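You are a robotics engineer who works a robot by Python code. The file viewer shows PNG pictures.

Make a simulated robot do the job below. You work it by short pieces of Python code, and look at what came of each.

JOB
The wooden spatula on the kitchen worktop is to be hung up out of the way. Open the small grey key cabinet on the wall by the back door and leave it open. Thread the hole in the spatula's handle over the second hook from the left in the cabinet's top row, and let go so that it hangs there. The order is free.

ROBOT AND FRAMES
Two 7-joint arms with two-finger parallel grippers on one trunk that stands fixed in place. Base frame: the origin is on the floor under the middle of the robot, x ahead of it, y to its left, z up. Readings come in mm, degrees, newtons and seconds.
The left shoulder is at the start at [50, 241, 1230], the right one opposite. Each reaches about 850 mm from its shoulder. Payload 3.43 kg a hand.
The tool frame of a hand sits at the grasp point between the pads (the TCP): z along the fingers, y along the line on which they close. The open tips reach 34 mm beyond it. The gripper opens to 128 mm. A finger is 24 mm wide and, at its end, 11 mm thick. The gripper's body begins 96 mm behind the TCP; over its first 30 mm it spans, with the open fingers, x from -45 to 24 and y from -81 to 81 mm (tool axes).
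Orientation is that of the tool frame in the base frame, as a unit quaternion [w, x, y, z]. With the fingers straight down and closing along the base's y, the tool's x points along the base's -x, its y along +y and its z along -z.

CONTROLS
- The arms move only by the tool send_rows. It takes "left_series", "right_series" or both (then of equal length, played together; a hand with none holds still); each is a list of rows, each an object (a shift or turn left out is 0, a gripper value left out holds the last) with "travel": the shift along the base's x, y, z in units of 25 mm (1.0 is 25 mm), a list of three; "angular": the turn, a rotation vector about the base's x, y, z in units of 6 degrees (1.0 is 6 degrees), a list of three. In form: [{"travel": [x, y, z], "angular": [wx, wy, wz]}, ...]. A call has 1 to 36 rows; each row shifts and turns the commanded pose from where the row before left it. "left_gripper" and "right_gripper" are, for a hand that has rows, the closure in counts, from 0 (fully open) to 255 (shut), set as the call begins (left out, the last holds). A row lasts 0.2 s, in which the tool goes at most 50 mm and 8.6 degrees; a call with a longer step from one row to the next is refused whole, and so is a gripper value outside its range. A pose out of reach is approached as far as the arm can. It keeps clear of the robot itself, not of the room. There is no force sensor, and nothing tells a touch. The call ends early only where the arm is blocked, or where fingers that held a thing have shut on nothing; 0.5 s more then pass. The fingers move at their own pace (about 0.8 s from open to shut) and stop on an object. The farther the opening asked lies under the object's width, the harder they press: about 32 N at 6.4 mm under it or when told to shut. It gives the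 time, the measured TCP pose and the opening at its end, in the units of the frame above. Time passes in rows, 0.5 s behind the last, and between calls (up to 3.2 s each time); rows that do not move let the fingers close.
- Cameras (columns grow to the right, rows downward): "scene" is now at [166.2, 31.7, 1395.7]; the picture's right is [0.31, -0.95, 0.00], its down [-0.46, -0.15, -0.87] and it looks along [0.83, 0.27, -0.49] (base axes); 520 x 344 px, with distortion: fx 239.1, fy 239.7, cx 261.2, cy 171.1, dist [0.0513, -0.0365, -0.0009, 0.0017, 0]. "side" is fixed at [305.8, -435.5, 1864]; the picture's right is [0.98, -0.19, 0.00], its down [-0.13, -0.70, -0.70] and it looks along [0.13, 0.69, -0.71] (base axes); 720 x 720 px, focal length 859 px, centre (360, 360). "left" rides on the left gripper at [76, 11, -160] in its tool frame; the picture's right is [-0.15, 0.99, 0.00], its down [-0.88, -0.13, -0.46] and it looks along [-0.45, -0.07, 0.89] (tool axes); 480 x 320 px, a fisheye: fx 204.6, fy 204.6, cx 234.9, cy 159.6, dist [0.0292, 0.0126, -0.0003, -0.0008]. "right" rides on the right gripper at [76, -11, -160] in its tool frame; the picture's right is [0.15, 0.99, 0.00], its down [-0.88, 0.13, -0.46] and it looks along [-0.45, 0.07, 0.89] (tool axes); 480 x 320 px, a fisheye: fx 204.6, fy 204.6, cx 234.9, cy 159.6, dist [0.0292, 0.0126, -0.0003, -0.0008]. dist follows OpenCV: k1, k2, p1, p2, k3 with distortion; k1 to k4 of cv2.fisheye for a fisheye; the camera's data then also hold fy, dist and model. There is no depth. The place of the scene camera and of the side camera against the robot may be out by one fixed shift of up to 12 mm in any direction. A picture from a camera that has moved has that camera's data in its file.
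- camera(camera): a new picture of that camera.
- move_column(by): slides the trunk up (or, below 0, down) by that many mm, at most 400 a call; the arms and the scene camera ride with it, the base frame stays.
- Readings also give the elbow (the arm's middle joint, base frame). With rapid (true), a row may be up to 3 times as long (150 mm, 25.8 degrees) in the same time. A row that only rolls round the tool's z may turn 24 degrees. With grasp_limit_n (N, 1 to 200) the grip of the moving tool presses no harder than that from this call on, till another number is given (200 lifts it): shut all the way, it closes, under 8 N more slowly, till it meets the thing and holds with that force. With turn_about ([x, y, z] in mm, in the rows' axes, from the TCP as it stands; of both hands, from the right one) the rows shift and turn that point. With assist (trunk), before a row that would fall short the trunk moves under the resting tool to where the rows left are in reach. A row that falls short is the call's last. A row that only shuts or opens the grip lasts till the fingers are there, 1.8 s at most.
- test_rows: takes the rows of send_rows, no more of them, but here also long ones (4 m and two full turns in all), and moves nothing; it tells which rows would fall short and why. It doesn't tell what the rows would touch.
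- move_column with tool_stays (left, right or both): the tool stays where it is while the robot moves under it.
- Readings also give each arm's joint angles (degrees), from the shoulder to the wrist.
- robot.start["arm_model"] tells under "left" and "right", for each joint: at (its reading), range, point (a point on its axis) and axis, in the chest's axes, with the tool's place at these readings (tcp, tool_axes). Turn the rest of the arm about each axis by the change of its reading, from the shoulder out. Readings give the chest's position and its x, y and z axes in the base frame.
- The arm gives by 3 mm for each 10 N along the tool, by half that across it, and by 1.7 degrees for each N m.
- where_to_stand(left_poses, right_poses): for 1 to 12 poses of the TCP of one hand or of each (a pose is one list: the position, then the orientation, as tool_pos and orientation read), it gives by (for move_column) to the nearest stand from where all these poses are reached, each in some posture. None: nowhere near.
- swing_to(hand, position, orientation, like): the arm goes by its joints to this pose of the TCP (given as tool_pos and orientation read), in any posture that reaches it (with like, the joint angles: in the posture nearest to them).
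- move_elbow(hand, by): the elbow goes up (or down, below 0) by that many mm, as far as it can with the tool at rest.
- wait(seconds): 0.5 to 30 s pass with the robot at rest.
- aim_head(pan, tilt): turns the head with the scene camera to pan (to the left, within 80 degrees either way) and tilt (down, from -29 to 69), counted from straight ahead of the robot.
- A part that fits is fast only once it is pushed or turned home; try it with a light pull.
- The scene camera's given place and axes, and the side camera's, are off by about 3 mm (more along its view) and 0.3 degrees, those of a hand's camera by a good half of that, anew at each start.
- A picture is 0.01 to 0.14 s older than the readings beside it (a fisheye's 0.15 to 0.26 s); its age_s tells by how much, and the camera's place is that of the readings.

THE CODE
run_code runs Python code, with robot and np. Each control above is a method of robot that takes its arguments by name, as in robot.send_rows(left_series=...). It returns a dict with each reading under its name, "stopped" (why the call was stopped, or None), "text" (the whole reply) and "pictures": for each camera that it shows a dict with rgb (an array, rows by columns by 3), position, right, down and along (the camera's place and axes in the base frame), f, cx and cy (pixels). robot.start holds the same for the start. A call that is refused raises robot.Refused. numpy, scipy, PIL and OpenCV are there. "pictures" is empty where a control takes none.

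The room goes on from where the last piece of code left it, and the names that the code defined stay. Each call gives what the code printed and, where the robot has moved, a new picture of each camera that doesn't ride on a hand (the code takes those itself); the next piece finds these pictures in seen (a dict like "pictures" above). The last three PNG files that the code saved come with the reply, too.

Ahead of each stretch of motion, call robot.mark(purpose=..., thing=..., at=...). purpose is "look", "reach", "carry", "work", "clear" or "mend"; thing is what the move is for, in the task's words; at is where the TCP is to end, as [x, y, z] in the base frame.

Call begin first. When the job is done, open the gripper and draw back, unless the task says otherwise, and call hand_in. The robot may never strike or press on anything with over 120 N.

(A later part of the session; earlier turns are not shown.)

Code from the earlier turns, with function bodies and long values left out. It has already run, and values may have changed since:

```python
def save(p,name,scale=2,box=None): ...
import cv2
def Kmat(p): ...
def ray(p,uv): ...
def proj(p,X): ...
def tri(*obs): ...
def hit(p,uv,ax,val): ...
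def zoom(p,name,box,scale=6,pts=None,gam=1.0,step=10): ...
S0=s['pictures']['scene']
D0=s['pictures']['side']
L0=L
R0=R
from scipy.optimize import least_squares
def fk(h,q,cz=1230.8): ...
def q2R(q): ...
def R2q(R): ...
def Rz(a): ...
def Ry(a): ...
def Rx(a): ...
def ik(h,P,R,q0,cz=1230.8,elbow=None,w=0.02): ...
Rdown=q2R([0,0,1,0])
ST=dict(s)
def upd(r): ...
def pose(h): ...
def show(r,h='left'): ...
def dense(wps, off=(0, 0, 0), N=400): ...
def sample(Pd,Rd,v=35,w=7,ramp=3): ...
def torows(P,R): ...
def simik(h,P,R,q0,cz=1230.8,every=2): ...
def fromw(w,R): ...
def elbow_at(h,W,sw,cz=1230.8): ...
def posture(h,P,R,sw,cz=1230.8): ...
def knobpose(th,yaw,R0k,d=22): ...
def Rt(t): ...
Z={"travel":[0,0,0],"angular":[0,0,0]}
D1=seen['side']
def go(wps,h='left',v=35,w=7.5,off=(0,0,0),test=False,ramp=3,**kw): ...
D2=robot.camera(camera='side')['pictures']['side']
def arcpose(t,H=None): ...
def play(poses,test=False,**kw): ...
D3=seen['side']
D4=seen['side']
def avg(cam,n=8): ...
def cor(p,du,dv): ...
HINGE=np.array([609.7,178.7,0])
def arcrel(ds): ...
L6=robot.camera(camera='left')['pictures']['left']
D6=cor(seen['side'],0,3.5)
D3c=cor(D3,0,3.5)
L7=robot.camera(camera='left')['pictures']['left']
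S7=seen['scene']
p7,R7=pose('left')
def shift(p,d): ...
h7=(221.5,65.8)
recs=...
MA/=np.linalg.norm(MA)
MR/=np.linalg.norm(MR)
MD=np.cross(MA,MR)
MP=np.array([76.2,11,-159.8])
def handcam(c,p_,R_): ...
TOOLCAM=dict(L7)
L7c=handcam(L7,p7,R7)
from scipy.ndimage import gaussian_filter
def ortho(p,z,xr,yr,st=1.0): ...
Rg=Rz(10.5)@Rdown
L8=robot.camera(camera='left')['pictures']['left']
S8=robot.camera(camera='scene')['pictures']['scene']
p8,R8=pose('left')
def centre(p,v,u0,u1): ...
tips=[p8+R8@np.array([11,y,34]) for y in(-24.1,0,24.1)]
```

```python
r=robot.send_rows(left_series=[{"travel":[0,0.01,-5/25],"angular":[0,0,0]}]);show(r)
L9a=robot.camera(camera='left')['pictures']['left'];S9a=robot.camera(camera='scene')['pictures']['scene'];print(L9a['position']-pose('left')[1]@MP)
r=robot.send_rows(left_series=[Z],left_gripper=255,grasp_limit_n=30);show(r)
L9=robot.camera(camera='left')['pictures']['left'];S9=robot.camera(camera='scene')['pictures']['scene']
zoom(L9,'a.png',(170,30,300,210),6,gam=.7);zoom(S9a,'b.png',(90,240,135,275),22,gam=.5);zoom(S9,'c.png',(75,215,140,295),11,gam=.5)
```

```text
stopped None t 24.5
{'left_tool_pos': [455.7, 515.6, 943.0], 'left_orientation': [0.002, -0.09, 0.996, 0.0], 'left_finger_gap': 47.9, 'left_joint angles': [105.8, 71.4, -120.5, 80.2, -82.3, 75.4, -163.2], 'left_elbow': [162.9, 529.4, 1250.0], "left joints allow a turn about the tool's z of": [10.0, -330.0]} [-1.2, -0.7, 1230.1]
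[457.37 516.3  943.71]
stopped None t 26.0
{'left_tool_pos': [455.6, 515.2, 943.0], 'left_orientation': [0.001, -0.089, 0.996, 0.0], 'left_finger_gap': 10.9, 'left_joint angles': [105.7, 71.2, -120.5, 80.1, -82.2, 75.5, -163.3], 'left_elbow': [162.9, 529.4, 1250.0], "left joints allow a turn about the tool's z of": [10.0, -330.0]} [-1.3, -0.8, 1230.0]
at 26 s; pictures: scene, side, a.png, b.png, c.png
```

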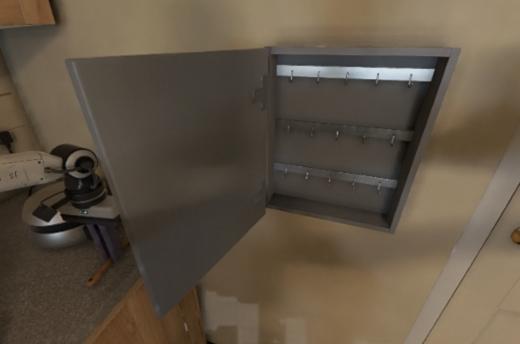

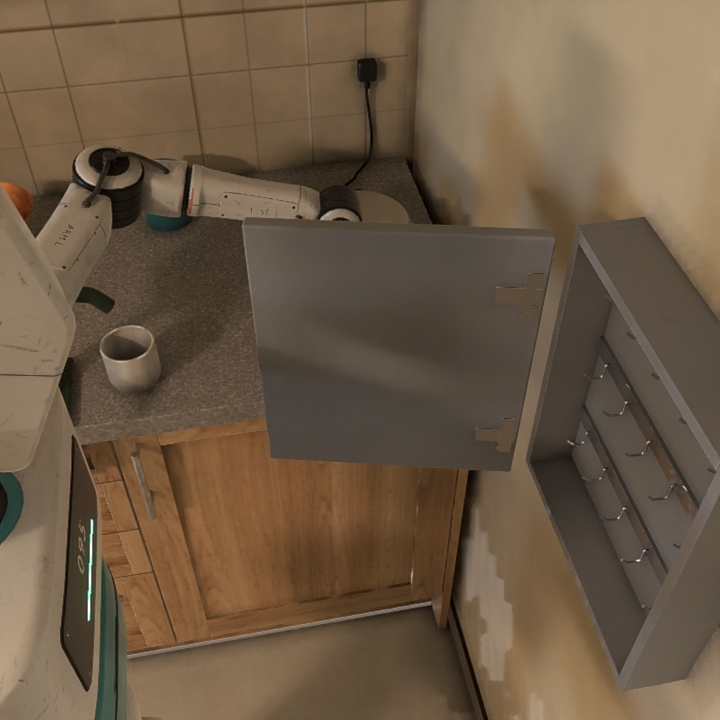

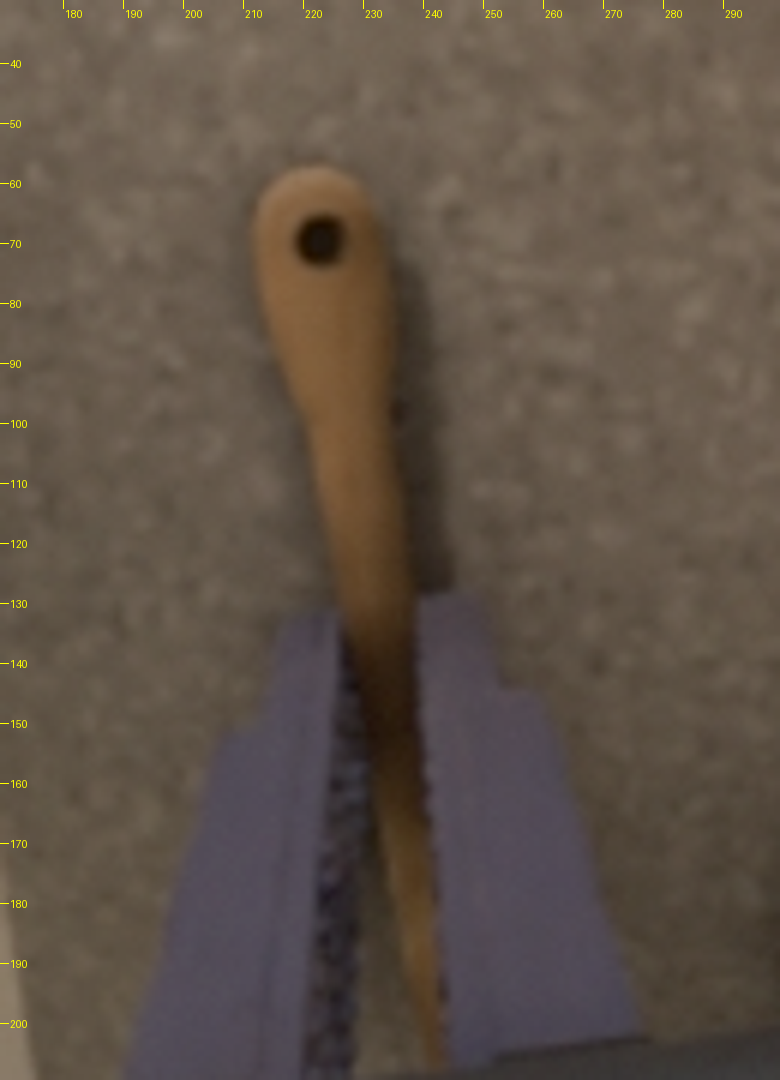

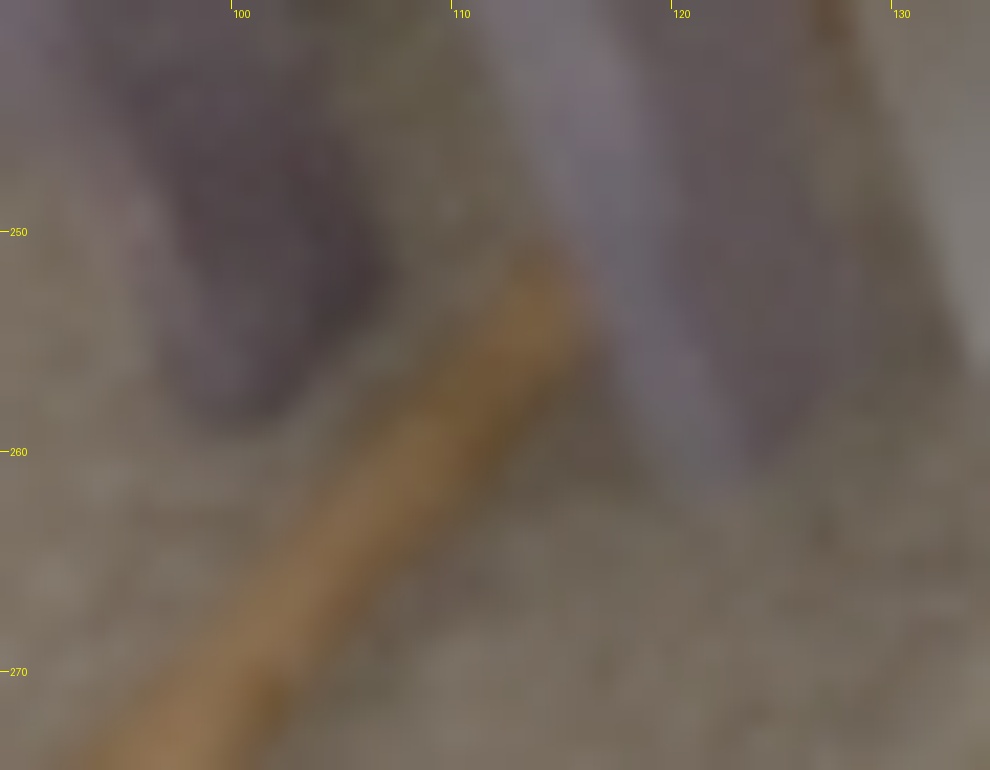

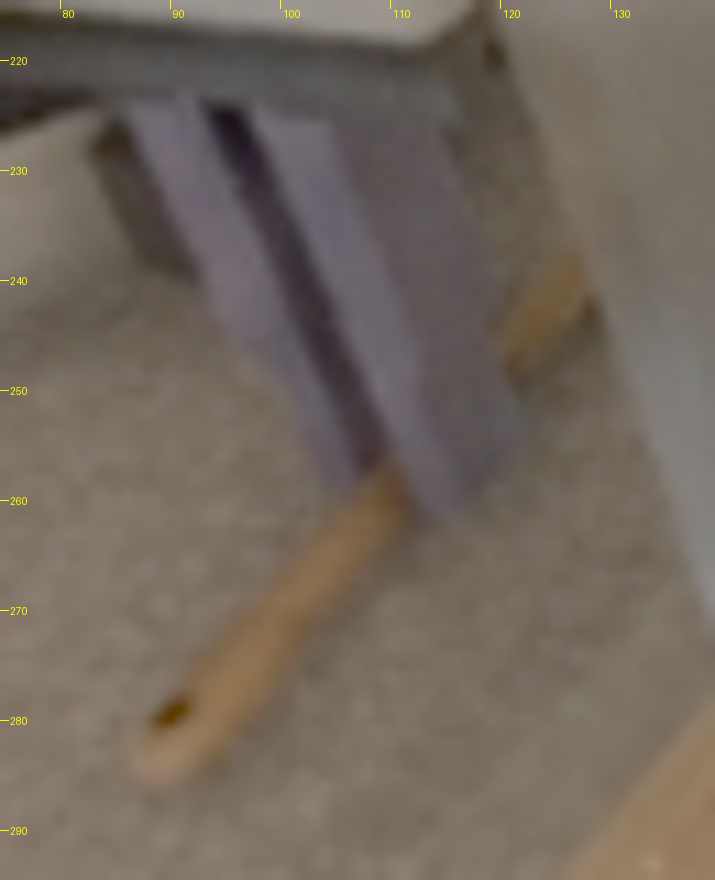

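```python
def RR_(psi,pit): return Rz(psi)@Ry(-(90-pit))@Rz(180)@Rdown
def boxd(X,lo,hi):
    d=np.maximum(np.maximum(np.array(lo)-X,X-np.array(hi)),0);return np.linalg.norm(d,axis=-1)
def doord(X):
    Y=(X-HINGE)@Rz(-104.7);return np.minimum(boxd(Y,(0,-298,1017),(14,0,1378)),np.linalg.norm(Y-np.array([-22,-252,1158]),axis=-1)-18)
def seg(a,b,n=12): return np.linspace(a,b,n)
SP=np.vstack([seg((81,0,29),(-145,0,29),16),seg((-160,25,29),(-215,25,29),3),seg((-160,-25,29),(-222,-25,29),3)])
HB=np.array([[x,y,z] for x in(-45,-10,24) for y in(-81,-40,0,40,81) for z in(-96,-125,-155)]+[[x,y,z] for x in(-12,12) for y in(-25,25) for z in(-60,-20,30)]+[[x,y,z] for x in(60,105) for y in(-10,32) for z in(-150,-195)],float)
def clear(P,R_,q,cz=1230.8):
    pts=fk('left',q,cz)[2];sp=P+SP@R_.T;hb=P+HB@R_.T
    body=lambda X:np.minimum(np.minimum(boxd(X,(-150,-180,700),(145,180,1320)),boxd(X,(-100,-100,1320),(185,110,1580))),np.linalg.norm(X-np.array([50,241,1230]),axis=-1)-75)
    ua=seg(pts[1],pts[3])
    return dict(sp_door=doord(sp).min()-6,hand_door=min(doord(hb).min(),doord(seg(P-150*R_[:,2],pts[5],4)).min()-52),fore_door=doord(seg(pts[3],pts[5],20)).min()-48,up_door=doord(ua).min()-55,sp_body=min(body(sp).min(),np.linalg.norm(sp[:,None]-ua[None],axis=2).min()-55)-6,hand_body=body(hb).min())
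HOLEB=np.array([70,0,34.])
def holepose(Hp,pit,psi=0,hb=None):
    R_=RR_(psi,pit);return np.array(Hp,float)-R_@(HOLEB if hb is None else hb),R_
p9,R9=pose('left');c9=p9+np.array([0.5,0.3,-2.7])
wps=[(c9,R9),((449,514,1030),RR_(-169,90)),((345,440,1230),RR_(-135,76)),((255,240,1345),RR_(-95,60)),((330,95,1345),RR_(-48,47)),holepose((585,82,1330),35)]
P,Rr=sample(*dense(wps),v=42,w=8,ramp=3);rows=torows(P,Rr);print(len(rows))
q=np.array(ST['left_joint angles'])
for i in range(len(P)):
    q,e=ik('left',P[i],Rr[i].as_matrix(),q);pts=fk('left',q)[2]
    print(i,P[i].round(),q.round(),pts[3].round(),round(e),{k:int(v) for k,v in clear(P[i],Rr[i].as_matrix(),q).items()}.values())
print(robot.test_rows(left_series=rows[:36])['text'])
print(tri((D3c,(108,306)),(L0,(364,37))))
```

```text
29
0 [456. 516. 940.] [ 105.   71. -121.   80.  -82.   75. -163.] [ 165.  530. 1251.] 0 dict_values([268, 176, 191, 191, 340, 327])
1 [456. 515. 954.] [ 107.   72. -120.   81.  -82.   77. -163.] [ 162.  531. 1254.] 0 dict_values([262, 171, 193, 193, 333, 324])
2 [454. 515. 981.] [ 110.   73. -119.   82.  -83.   81. -163.] [ 156.  532. 1260.] 0 dict_values([254, 165, 198, 195, 317, 317])
3 [ 450.  514. 1022.] [ 115.   74. -117.   83.  -83.   88. -162.] [ 150.  534. 1267.] 0 dict_values([244, 162, 208, 197, 292, 310])
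4 [ 442.  511. 1063.] [ 120.   74. -115.   83.  -82.   95. -159.] [ 146.  534. 1275.] 0 dict_values([235, 158, 218, 198, 264, 302])
5 [ 427.  503. 1100.] [ 124.   74. -114.   84.  -80.  102. -153.] [ 142.  534. 1282.] 0 dict_values([206, 154, 214, 199, 235, 288])
6 [ 408.  491. 1135.] [ 128.   74. -112.   85.  -78.  109. -145.] [ 138.  534. 1289.] 0 dict_values([179, 155, 208, 200, 206, 276])
7 [ 387.  477. 1168.] [ 132.   73. -112.   86.  -74.  115. -136.] [ 135.  533. 1297.] 0 dict_values([157, 163, 202, 201, 180, 267])
8 [ 366.  461. 1199.] [ 151.   70. -132.   87.  -64.  115. -128.] [ 120.  528. 1330.] 0 dict_values([141, 148, 196, 204, 170, 263])
9 [ 348.  443. 1226.] [ 163.   66. -143.   87.  -55.  115. -120.] [ 106.  520. 1356.] 0 dict_values([128, 137, 193, 207, 160, 258])
10 [ 330.  421. 1251.] [ 168.   64. -147.   88.  -47.  115. -110.] [  96.  515. 1370.] 6 dict_values([103, 125, 188, 208, 149, 231])
11 [ 312.  392. 1275.] [ 170.   63. -145.   90.  -41.  115.  -98.] [  94.  512. 1378.] 13 dict_values([80, 106, 179, 209, 139, 198])
12 [ 295.  361. 1297.] [ 170.   65. -138.   94.  -36.  115.  -84.] [  91.  516. 1371.] 15 dict_values([66, 77, 170, 209, 138, 169])
13 [ 280.  328. 1316.] [ 170.   66. -131.   97.  -31.  115.  -70.] [  88.  519. 1366.] 7 dict_values([60, 51, 169, 209, 117, 145])
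14 [ 266.  293. 1332.] [ 170.   66. -126.  100.  -27.  112.  -58.] [  87.  519. 1367.] 0 dict_values([57, 38, 168, 210, 98, 130])
15 [ 256.  256. 1343.] [ 170.   66. -121.  103.  -23.  106.  -46.] [  86.  517. 1369.] 0 dict_values([57, 38, 163, 210, 79, 99])
16 [ 256.  225. 1345.] [ 170.   66. -119.  108.  -23.   99.  -36.] [  85.  517. 1369.] 0 dict_values([55, 36, 154, 210, 69, 87])
17 [ 262.  194. 1345.] [ 170.   65. -117.  111.  -24.   91.  -26.] [  85.  515. 1375.] 0 dict_values([55, 37, 144, 210, 79, 77])
18 [ 272.  164. 1345.] [ 170.   63. -116.  115.  -26.   83.  -17.] [  87.  509. 1385.] 0 dict_values([52, 27, 135, 210, 91, 70])
19 [ 285.  137. 1345.] [ 170.   60. -115.  117.  -29.   76.   -8.] [  89.  501. 1398.] 0 dict_values([43, 14, 129, 209, 82, 36])
20 [ 301.  115. 1345.] [ 170.   57. -115.  119.  -33.   69.    2.] [  91.  490. 1413.] 0 dict_values([45, 11, 125, 208, 73, 24])
21 [ 318.  100. 1345.] [ 170.   53. -115.  120.  -39.   64.   12.] [  94.  480. 1426.] 0 dict_values([54, 14, 122, 208, 64, 20])
22 [ 335.   94. 1345.] [ 170.   51. -114.  121.  -45.   61.   23.] [  95.  471. 1435.] 0 dict_values([58, 18, 121, 207, 71, 15])
23 [ 356.   90. 1342.] [ 170.   48. -115.  122.  -52.   59.   33.] [  98.  460. 1447.] 0 dict_values([63, 21, 116, 206, 87, 10])
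24 [ 382.   88. 1336.] [ 170.   44. -118.  123.  -59.   56.   44.] [ 101.  443. 1462.] 0 dict_values([66, 23, 108, 204, 111, 30])
25 [ 411.   85. 1327.] [ 170.   38. -121.  122.  -67.   53.   55.] [ 105.  419. 1480.] 0 dict_values([75, 29, 99, 199, 142, 58])
26 [ 444.   83. 1317.] [ 169.   31. -125.  121.  -74.   51.   67.] [ 114.  387. 1498.] 0 dict_values([85, 38, 89, 189, 178, 93])
27 [ 479.   82. 1305.] [ 167.   23. -129.  118.  -81.   50.   78.] [ 130.  351. 1511.] 0 dict_values([88, 40, 82, 174, 220, 133])
28 [ 504.   82. 1296.] [ 165.   18. -131.  114.  -84.   50.   85.] [ 143.  325. 1515.] 0 dict_values([85, 40, 78, 162, 248, 163])
29 [ 517.   82. 1292.] [ 163.   16. -132.  112.  -86.   50.   88.] [ 151.  312. 1516.] 0 dict_values([79, 41, 76, 154, 262, 179])
left hand would fall short: row 10, 11, 12 (row 10: joint 3, 6 at its end (1 is at the shoulder); short by 11.0 mm and 2.0 degrees; another posture of the arm reaches the last pose; with assist the robot looks for a place from which the rows are in reach)
(array([ 121.4 ,  541.47, 1042.26]), [1.9, 1.9])
at 26 s; pictures: scene, side
```

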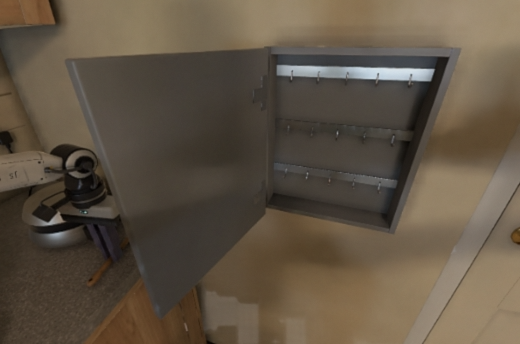

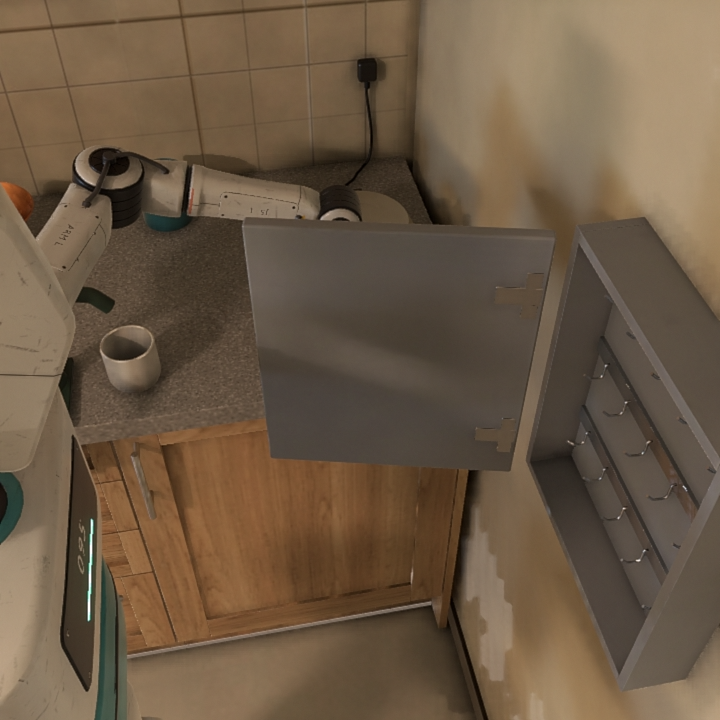

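```python
SH=np.array([50.8,241.5,1230.8])
def elb(W,ref=np.array([120,500,1370.])):
    d=W-SH;D=np.linalg.norm(d);u=d/D;a=(310.6**2-300.7**2+D*D)/(2*D);rad=np.sqrt(max(310.6**2-a*a,0))
    v=ref-SH;v=v-u*(v@u);return SH+a*u+rad*v/np.linalg.norm(v)
body=lambda X:np.minimum(np.minimum(boxd(X,(-150,-180,700),(145,180,1320)),boxd(X,(-100,-100,1320),(185,110,1580))),np.linalg.norm(X-SH,axis=-1)-75)
def mk(x):
    x=x.reshape(-1,5);return [(c9,R9),((449,514,1020),RR_(-169,90))]+[(a[:3],RR_(a[3],a[4])) for a in x]+[holepose((585,82,1330),35)]
def res(x):
    Pd,Rd=dense(mk(x),N=50);Rm=Rd.as_matrix();out=[]
    for P_,R_ in zip(Pd,Rm):
        W=P_-236*R_[:,2];E=elb(W);sp=P_+SP@R_.T;hb=P_+HB@R_.T
        q6=np.degrees(np.arccos((W-E)@R_[:,2]/np.linalg.norm(W-E)))
        out+=[max(0,56-doord(sp).min()),max(0,48-doord(hb).min()),max(0,56-body(sp).min()),max(0,42-body(hb).min()),3*max(0,q6-106),max(0,275-np.linalg.norm(W-SH))]
    out+=list(np.linalg.norm(np.diff(Pd,axis=0),axis=1)*.25)+list(np.degrees((Rd[1:]*Rd[:-1].inv()).magnitude())*1.5)
    return np.array(out)
x0=np.array([[340,440,1190,-135,70],[255,240,1335,-95,55],[345,95,1370,-48,47]],float).ravel()
o=least_squares(res,x0,diff_step=1e-3,max_nfev=40);print(o.x.reshape(-1,5))
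wps=mk(o.x)
P,Rr=sample(*dense(wps),v=40,w=7.5,ramp=3);rows=torows(P,Rr);print(len(rows))
q=np.array(ST['left_joint angles'])
for i in range(len(P)):
    q,e=ik('left',P[i],Rr[i].as_matrix(),q);pts=fk('left',q)[2]
    print(i,P[i].round(),q.round(),pts[3].round(),round(e),[int(v) for k,v in clear(P[i],Rr[i].as_matrix(),q).items()])
print(robot.test_rows(left_series=rows[:36])['text'])
```

```text
[[ 265.53  318.64 1229.53 -102.64   65.43]
 [ 237.68  241.83 1322.83  -79.78   57.04]
 [ 459.02   77.86 1393.81  -15.88   49.84]]
30
0 [456. 516. 940.] [ 105.   71. -121.   80.  -82.   75. -163.] [ 165.  530. 1251.] 0 [268, 176, 191, 191, 340, 327]
1 [456. 515. 953.] [ 107.   72. -120.   81.  -82.   77. -163.] [ 162.  531. 1254.] 0 [263, 172, 193, 193, 333, 324]
2 [454. 515. 979.] [ 110.   73. -119.   82.  -83.   81. -162.] [ 156.  532. 1259.] 0 [254, 165, 197, 195, 318, 318]
3 [ 449.  514. 1018.] [ 115.   74. -117.   83.  -83.   87. -161.] [ 149.  534. 1266.] 0 [244, 162, 207, 197, 294, 310]
4 [ 437.  507. 1054.] [ 119.   75. -116.   85.  -82.   94. -157.] [ 143.  536. 1272.] 0 [229, 154, 215, 199, 268, 297]
5 [ 417.  491. 1084.] [ 123.   76. -114.   88.  -80.  100. -148.] [ 134.  538. 1275.] 0 [199, 139, 207, 202, 243, 274]
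6 [ 395.  471. 1106.] [ 126.   77. -113.   93.  -77.  106. -137.] [ 126.  540. 1275.] 0 [166, 127, 195, 204, 219, 251]
7 [ 373.  450. 1124.] [ 128.   79. -111.   96.  -73.  110. -126.] [ 118.  542. 1275.] 0 [138, 120, 182, 205, 199, 233]
8 [ 352.  429. 1140.] [ 131.   80. -110.  100.  -69.  112. -115.] [ 111.  543. 1273.] 0 [116, 116, 168, 207, 182, 212]
9 [ 333.  408. 1155.] [ 133.   81. -109.  104.  -64.  114. -103.] [ 104.  545. 1271.] 0 [95, 103, 154, 208, 167, 195]
10 [ 314.  387. 1170.] [ 135.   82. -107.  107.  -58.  115.  -91.] [  97.  546. 1269.] 0 [78, 86, 142, 209, 154, 183]
11 [ 297.  366. 1186.] [ 138.   83. -106.  110.  -53.  115.  -80.] [  92.  547. 1267.] 0 [68, 74, 133, 209, 135, 176]
12 [ 281.  345. 1203.] [ 140.   84. -104.  113.  -48.  114.  -68.] [  87.  548. 1266.] 0 [64, 65, 128, 210, 121, 151]
13 [ 269.  325. 1223.] [ 143.   85. -103.  114.  -43.  112.  -57.] [  84.  548. 1267.] 0 [62, 54, 127, 210, 113, 127]
14 [ 258.  304. 1248.] [ 146.   84. -100.  116.  -38.  110.  -46.] [  83.  548. 1272.] 0 [62, 47, 132, 210, 102, 110]
15 [ 248.  282. 1278.] [149.  82. -98. 116. -34. 107. -35.] [  85.  546. 1283.] 0 [65, 48, 143, 210, 95, 100]
16 [ 240.  258. 1308.] [153.  79. -96. 116. -31. 104. -24.] [  88.  543. 1298.] 0 [70, 47, 156, 210, 83, 88]
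17 [ 238.  236. 1327.] [155.  77. -95. 116. -30. 100. -14.] [  90.  539. 1312.] 0 [73, 53, 164, 210, 70, 78]
18 [ 247.  213. 1340.] [157.  73. -95. 117. -32.  95.  -5.] [  95.  532. 1332.] 0 [70, 50, 164, 209, 62, 82]
19 [ 264.  189. 1351.] [158.  67. -96. 116. -35.  91.   3.] [ 104.  520. 1358.] 0 [66, 45, 160, 207, 56, 74]
20 [ 288.  166. 1362.] [159.  61. -97. 113. -38.  87.  11.] [ 114.  503. 1386.] 0 [62, 48, 154, 205, 49, 44]
21 [ 316.  143. 1371.] [159.  54. -99. 110. -41.  84.  18.] [ 125.  482. 1414.] 0 [57, 46, 148, 199, 55, 41]
22 [ 347.  122. 1379.] [ 159.   47. -102.  106.  -45.   82.   24.] [ 136.  456. 1439.] 0 [45, 52, 142, 192, 59, 38]
23 [ 380.  103. 1385.] [ 159.   40. -104.  101.  -48.   80.   30.] [ 146.  427. 1461.] 0 [52, 59, 137, 179, 78, 48]
24 [ 413.   89. 1390.] [ 158.   34. -107.   97.  -52.   78.   36.] [ 155.  399. 1477.] 0 [65, 67, 133, 167, 104, 79]
25 [ 443.   80. 1393.] [ 158.   29. -110.   94.  -56.   75.   42.] [ 161.  376. 1488.] 0 [79, 71, 129, 157, 127, 107]
26 [ 467.   78. 1391.] [ 159.   26. -113.   94.  -61.   72.   48.] [ 161.  363. 1495.] 0 [90, 68, 125, 154, 161, 129]
27 [ 487.   78. 1364.] [ 159.   25. -117.  100.  -69.   65.   60.] [ 161.  357. 1498.] 0 [92, 49, 106, 153, 207, 148]
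28 [ 503.   80. 1328.] [ 159.   23. -122.  107.  -79.   60.   74.] [ 164.  348. 1500.] 0 [89, 44, 84, 149, 236, 163]
29 [ 512.   81. 1304.] [ 159.   21. -125.  111.  -86.   57.   83.] [ 170.  338. 1501.] 0 [82, 41, 70, 144, 253, 173]
30 [ 517.   82. 1292.] [ 158.   20. -126.  112.  -90.   56.   89.] [ 173.  332. 1502.] 0 [79, 41, 64, 140, 262, 179]
every row is in reach
at 26 s; pictures: scene, side
```

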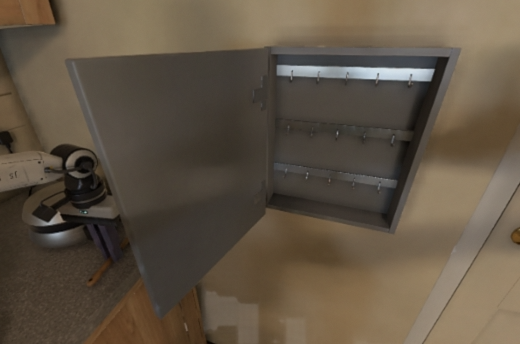

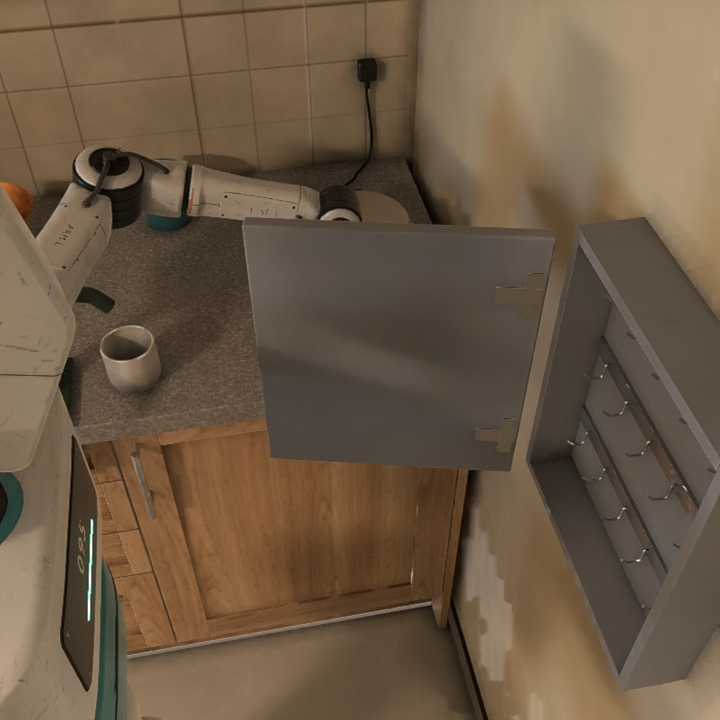

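```python
b=hit(L6,(424,179),2,925);print('green base',b,'col top',hit(L6,(456,171),0,b[0]),'box',hit(L6,(478,150),0,b[0]))
Pd,Rd=dense(wps);k=int(np.argmax(Pd[:,2]>1085))
P,Rr=sample(Pd[:k+1],Rd[:k+1],v=38,w=7.5,ramp=3)
robot.mark(purpose="carry",thing="wooden spatula",at=[float(x) for x in holepose((650,82,1325),35)[0]])
r=robot.send_rows(left_series=torows(P,Rr));show(r);print(P[-1])
L10=robot.camera(camera='left')['pictures']['left'];save(L10,'l.png');zoom(L10,'a.png',(170,30,300,210),6,gam=.7)
```

```text
green base [  2.16 510.17 925.  ] col top [   2.16  527.84 1022.57] box [   2.16  511.63 1097.69]
stopped None t 27.9
{'left_tool_pos': [415.6, 490.7, 1085.9], 'left_orientation': [-0.027, -0.182, 0.983, -0.013], 'left_finger_gap': 10.9, 'left_joint angles': [123.1, 75.9, -113.8, 88.3, -80.0, 101.0, -147.3], 'left_elbow': [130.6, 538.2, 1274.8], "left joints allow a turn about the tool's z of": [20.0, -320.0]} [0.3, 1.5, 1230.1]
[ 415.05  489.12 1086.37]
at 28 s; pictures: scene, side, l.png, a.png
```

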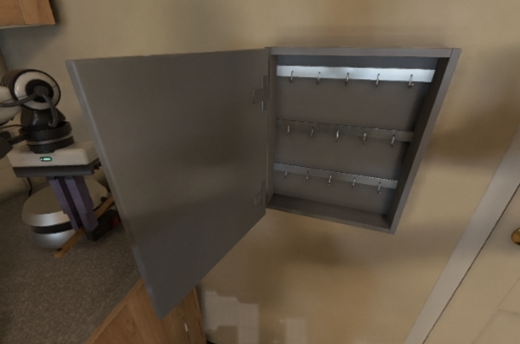

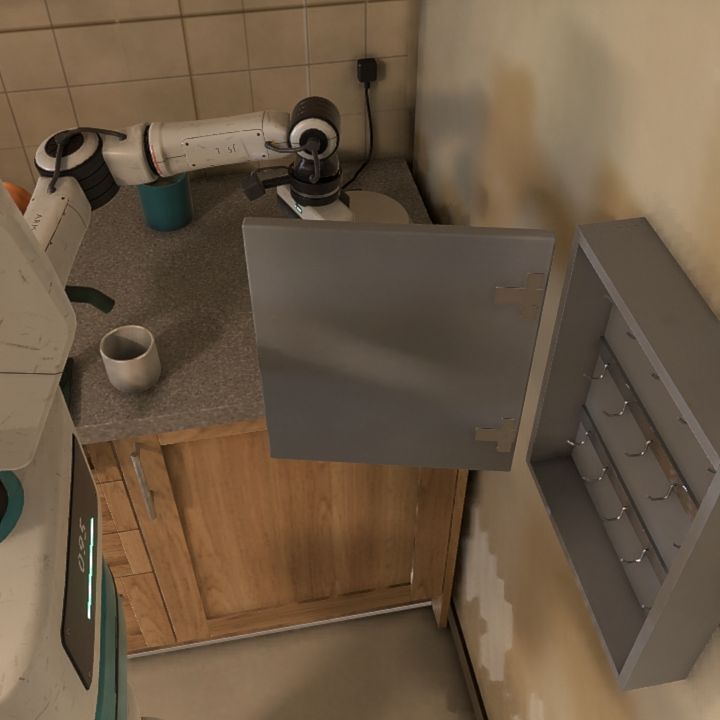

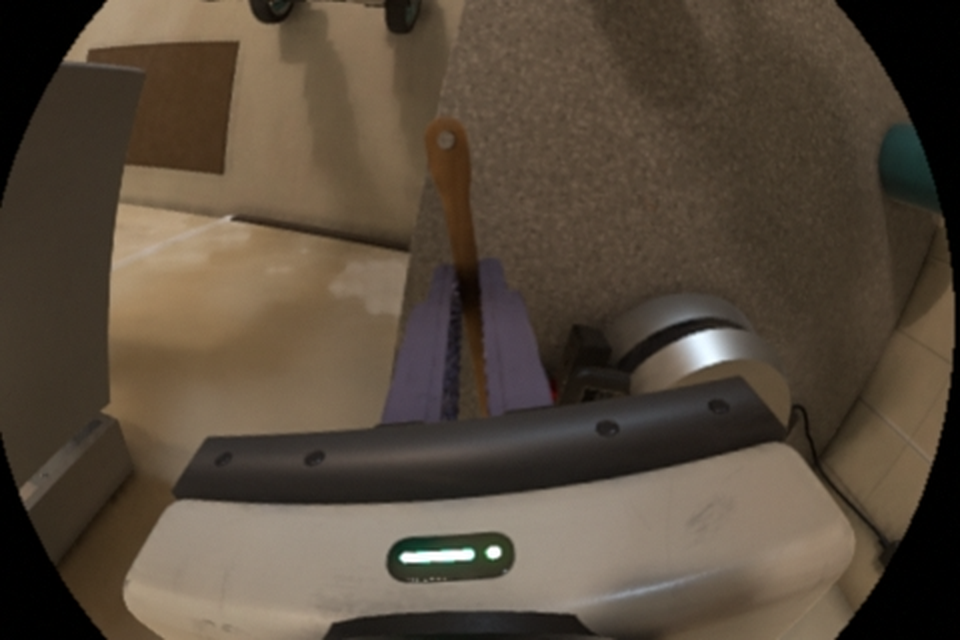

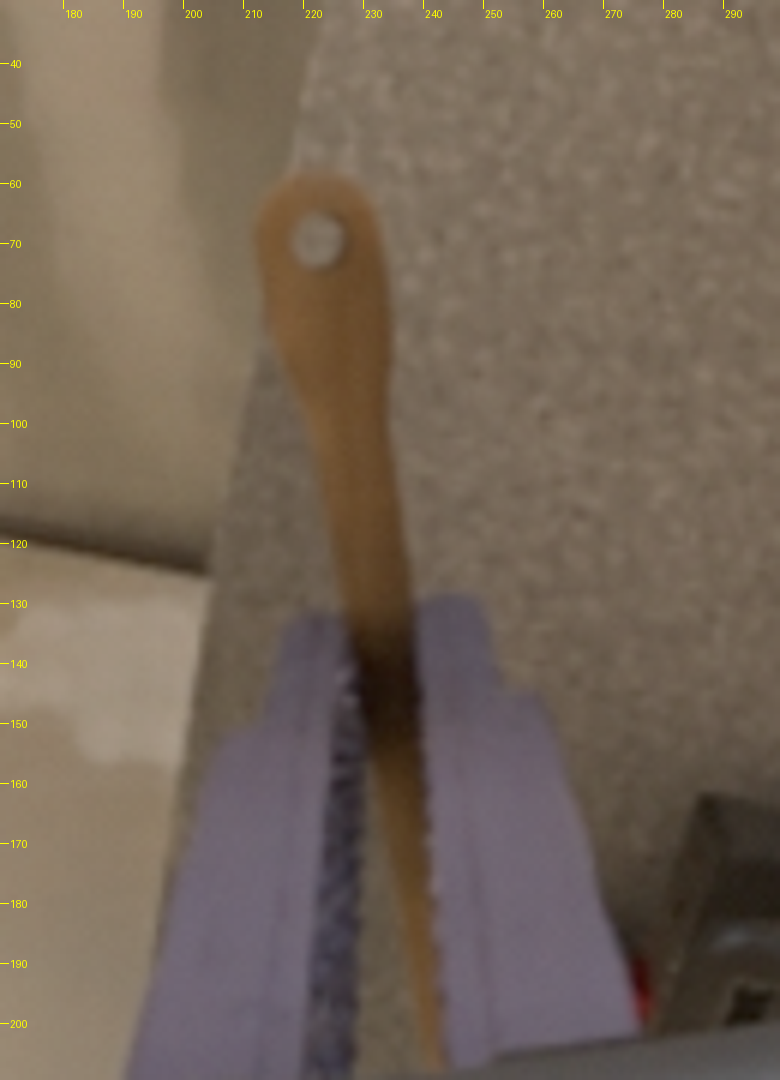

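```python
pts=[(x,530,z) for x in (0,50,100) for z in(1100,1150,1200,1250)]
print(proj(D2,pts))
zoom(D2,'a.png',(0,130,200,420),3.5,gam=.7,pts=proj(D2,pts),step=20)
zoom(L6,'b.png',(370,70,480,250),6,gam=.6,pts=proj(L6,pts))
zoom(R0,'c.png',(360,0,480,130),8,gam=.6,pts=proj(R0,pts))
```

```text
[[  6.65 287.79]
 [ -4.45 258.94]
 [-16.26 228.22]
 [-28.87 195.44]
 [ 44.48 283.32]
 [ 34.63 254.5 ]
 [ 24.15 223.82]
 [ 12.97 191.1 ]
 [ 81.9  278.91]
 [ 73.27 250.11]
 [ 64.08 219.47]
 [ 54.29 186.8 ]]
at 28 s; pictures: a.png, b.png, c.png
```

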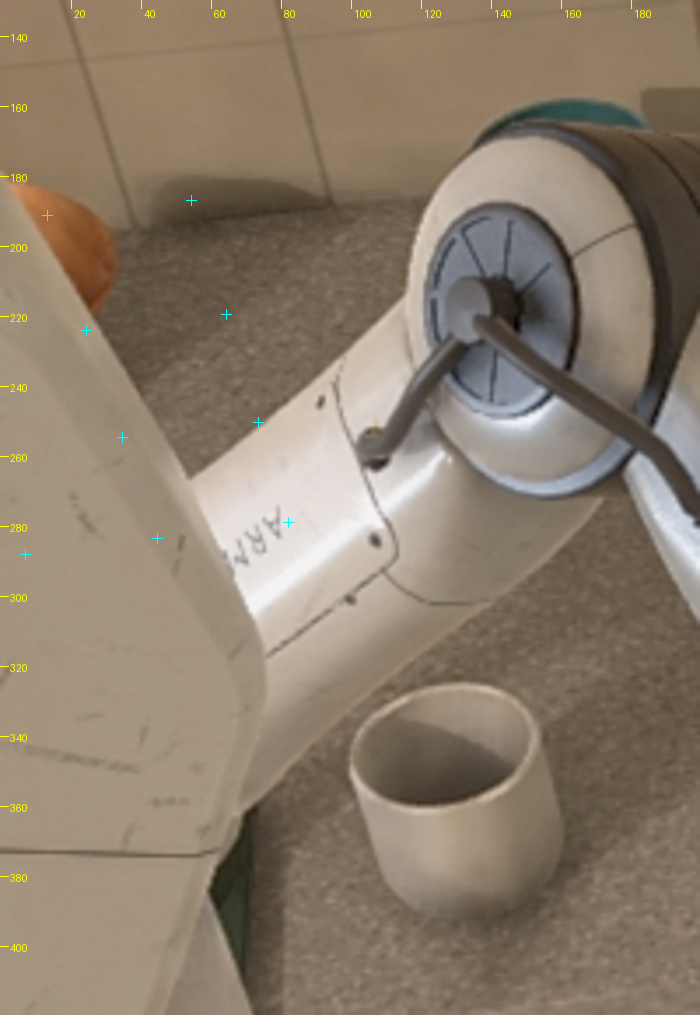

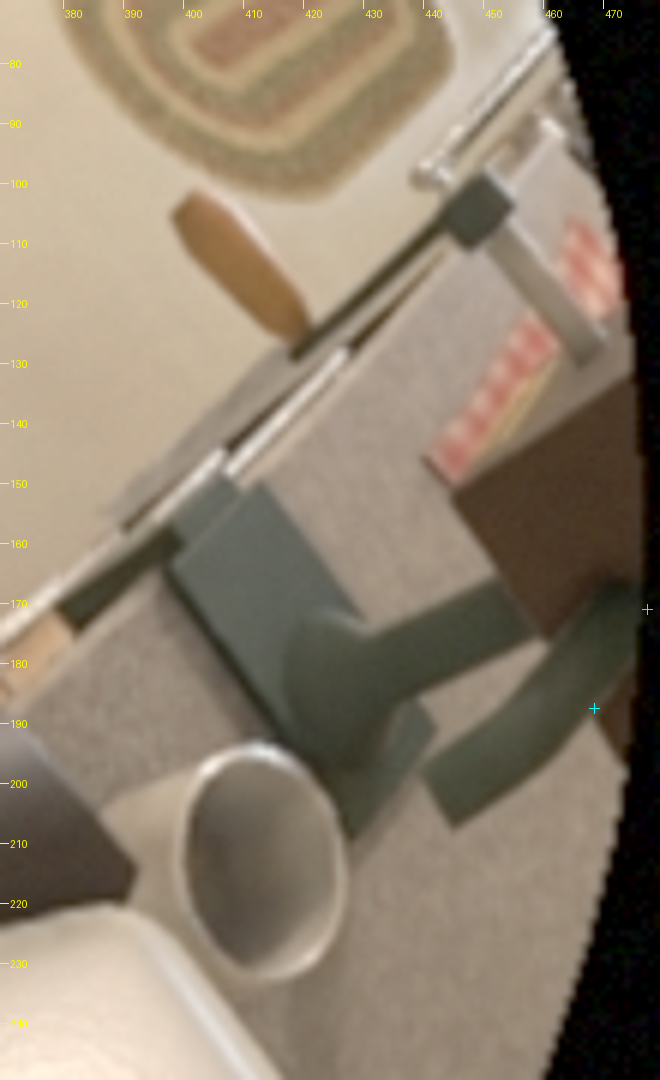

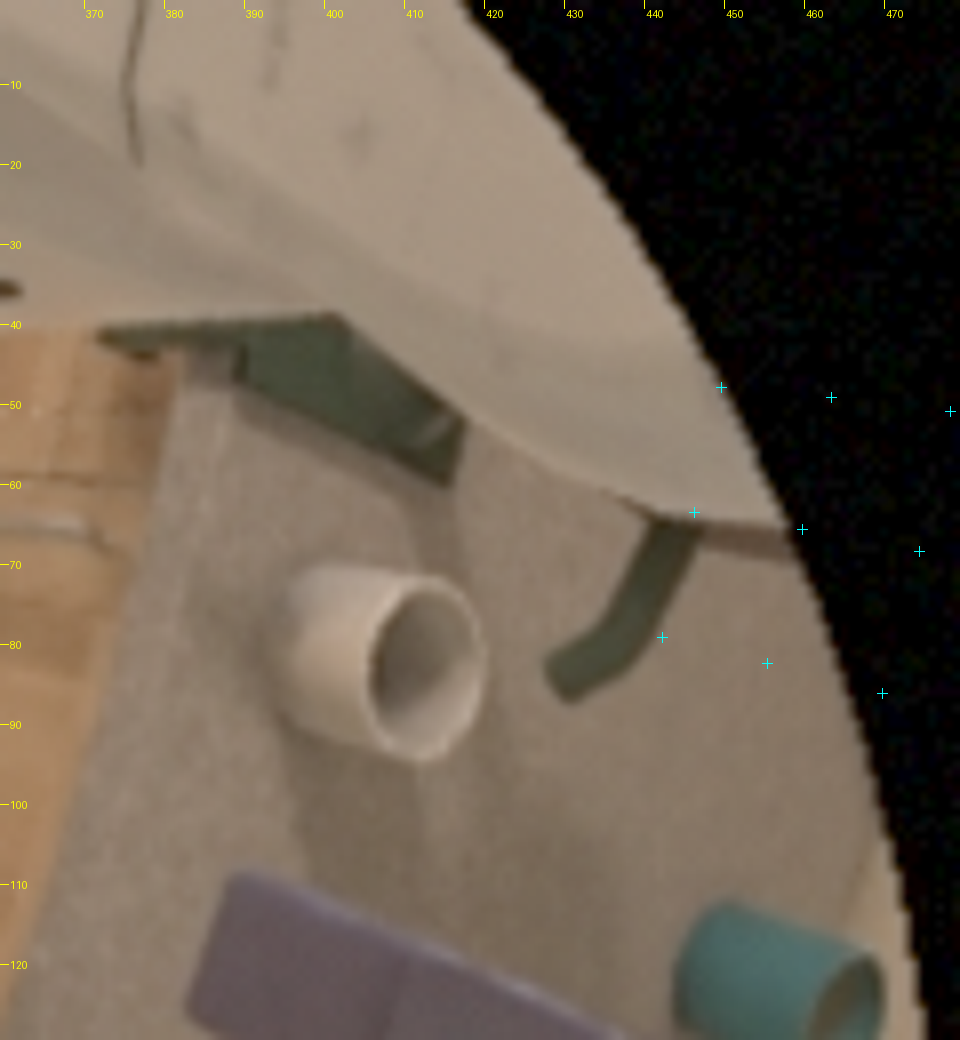

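```python
print(hit(D3c,(33,205),1,545),hit(D3c,(33,205),1,525))
def hop(X):
    d=np.maximum(np.linalg.norm(X[...,:2]-np.array([5,543]),axis=-1)-65,0);return np.hypot(d,np.maximum(X[...,2]-1235,0))
def full(P,Rr,q,ev=1):
    q=np.array(q,float)
    for i in range(len(P)):
        q,e=ik('left',P[i],Rr[i].as_matrix(),q);pts=fk('left',q)[2]
        if i%ev==0 or i==len(P)-1: print(i,P[i].round(),q.round(),pts[3].round(),round(e),[int(v) for k,v in clear(P[i],Rr[i].as_matrix(),q).items()],'hop',int(hop(pts[3])-55))
    return q
q=np.array(ST['left_joint angles']);p10,R10=pose('left')
q1,e=ik('left',p10,R10,q,elbow=np.array([135,515,1350.]));print(q1,fk('left',q1)[2][3])
P,Rr=sample(Pd[k:],Rd[k:],v=38,w=7.2,ramp=3)
qe=full(P,Rr,q1)
a=D0['rgb'][170:240,0:45].astype(float);print([np.abs(x['rgb'][178:215,0:34].astype(float)-D1['rgb'][178:215,0:34]).mean() for x in(D2,D3,D4,D6,seen['side'])])
zoom(D4,'a.png',(0,120,140,280),6,gam=.7,step=20);zoom(seen['side'],'b.png',(0,120,140,280),6,gam=.7,step=20)
```

```text
[  65.79  545.   1222.11] [  70.68  525.   1235.2 ]
[ 147.35   69.92 -147.     88.53  -70.71   91.58 -149.64] [ 127.87  529.02 1319.98]
0 [ 415.  489. 1086.] [ 147.   70. -147.   89.  -71.   92. -149.] [ 128.  529. 1321.] 0 [196, 138, 204, 203, 267, 271] hop 49
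1 [ 408.  483. 1094.] [ 149.   70. -147.   90.  -70.   94. -146.] [ 124.  530. 1321.] 0 [185, 134, 201, 204, 259, 264] hop 46
2 [ 394.  470. 1108.] [ 152.   71. -147.   93.  -69.   97. -139.] [ 117.  532. 1320.] 0 [164, 127, 193, 205, 242, 250] hop 42
3 [ 373.  450. 1125.] [ 157.   73. -147.   96.  -66.  101. -129.] [ 107.  535. 1318.] 0 [138, 120, 181, 207, 218, 232] hop 35
4 [ 353.  430. 1140.] [ 161.   75. -147.  100.  -63.  104. -119.] [  98.  537. 1313.] 0 [117, 116, 168, 209, 197, 213] hop 28
5 [ 334.  410. 1154.] [ 164.   76. -146.  103.  -59.  107. -108.] [  90.  540. 1308.] 0 [96, 104, 154, 210, 179, 196] hop 20
6 [ 316.  389. 1169.] [ 168.   78. -145.  107.  -55.  109.  -97.] [  83.  542. 1301.] 0 [80, 88, 143, 210, 158, 184] hop 12
7 [ 299.  369. 1184.] [ 170.   80. -143.  110.  -51.  110.  -85.] [  78.  545. 1293.] 0 [69, 76, 134, 211, 138, 177] hop 3
8 [ 284.  349. 1200.] [ 170.   82. -138.  112.  -47.  111.  -74.] [  76.  546. 1285.] 0 [65, 67, 128, 211, 123, 156] hop -4
9 [ 271.  329. 1218.] [ 170.   83. -133.  114.  -43.  110.  -62.] [  74.  547. 1281.] 0 [63, 56, 127, 211, 116, 132] hop -9
10 [ 261.  310. 1240.] [ 170.   83. -128.  115.  -38.  109.  -52.] [  72.  547. 1282.] 0 [61, 48, 130, 211, 105, 114] hop -8
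11 [ 251.  289. 1268.] [ 170.   82. -123.  116.  -34.  106.  -41.] [  72.  546. 1289.] 0 [63, 47, 139, 211, 97, 102] hop 0
12 [ 242.  267. 1297.] [ 170.   80. -117.  116.  -30.  104.  -31.] [  73.  543. 1302.] 0 [68, 47, 151, 211, 89, 95] hop 11
13 [ 238.  245. 1321.] [ 170.   77. -112.  116.  -29.  100.  -21.] [  74.  540. 1316.] 0 [72, 51, 162, 211, 78, 80] hop 25
14 [ 242.  224. 1334.] [ 170.   74. -110.  117.  -29.   96.  -12.] [  75.  535. 1331.] 0 [72, 53, 165, 211, 71, 80] hop 41
15 [ 255.  201. 1346.] [ 170.   69. -109.  116.  -31.   91.   -5.] [  79.  525. 1354.] 0 [68, 49, 163, 210, 64, 80] hop 64
16 [ 274.  179. 1356.] [ 170.   64. -110.  115.  -33.   86.    2.] [  85.  511. 1382.] 0 [64, 44, 160, 210, 54, 59] hop 93
17 [ 299.  156. 1366.] [ 170.   57. -111.  112.  -35.   82.    9.] [  91.  491. 1412.] 0 [62, 47, 155, 208, 49, 40] hop 125
18 [ 327.  135. 1374.] [ 169.   50. -113.  109.  -37.   79.   15.] [  99.  466. 1440.] 0 [51, 47, 152, 206, 61, 41] hop 157
19 [ 358.  116. 1381.] [ 168.   43. -115.  104.  -39.   76.   21.] [ 108.  438. 1464.] 0 [45, 54, 149, 201, 63, 35] hop 188
20 [ 389.   99. 1387.] [ 167.   36. -117.  100.  -42.   74.   26.] [ 117.  408. 1484.] 0 [55, 61, 147, 191, 86, 56] hop 217
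21 [ 420.   86. 1391.] [ 167.   30. -119.   96.  -44.   71.   32.] [ 125.  380. 1499.] 0 [68, 68, 145, 181, 108, 86] hop 242
22 [ 448.   79. 1394.] [ 166.   25. -122.   93.  -47.   68.   37.] [ 129.  357. 1508.] 0 [82, 71, 143, 175, 133, 112] hop 261
23 [ 470.   78. 1389.] [ 167.   22. -125.   95.  -52.   64.   45.] [ 127.  342. 1515.] 0 [90, 66, 138, 175, 168, 132] hop 272
24 [ 489.   78. 1361.] [ 169.   19. -130.  101.  -59.   55.   56.] [ 122.  329. 1520.] 0 [92, 48, 121, 176, 210, 149] hop 281
25 [ 503.   80. 1327.] [ 170.   15. -135.  108.  -67.   47.   70.] [ 119.  308. 1527.] 0 [89, 44, 104, 176, 237, 164] hop 296
26 [ 512.   81. 1304.] [ 170.   11. -139.  111.  -74.   42.   80.] [ 119.  289. 1530.] 0 [82, 41, 95, 175, 254, 174] hop 309
27 [ 517.   82. 1292.] [ 170.    9. -140.  112.  -78.   40.   86.] [ 120.  277. 1532.] 0 [79, 41, 92, 173, 262, 179] hop 317
[np.float64(2.123476417594065), np.float64(27.015898251192368), np.float64(36.150768415474296), np.float64(2.21595124536301), np.float64(11.78961314255432)]
at 28 s; pictures: a.png, b.png
```

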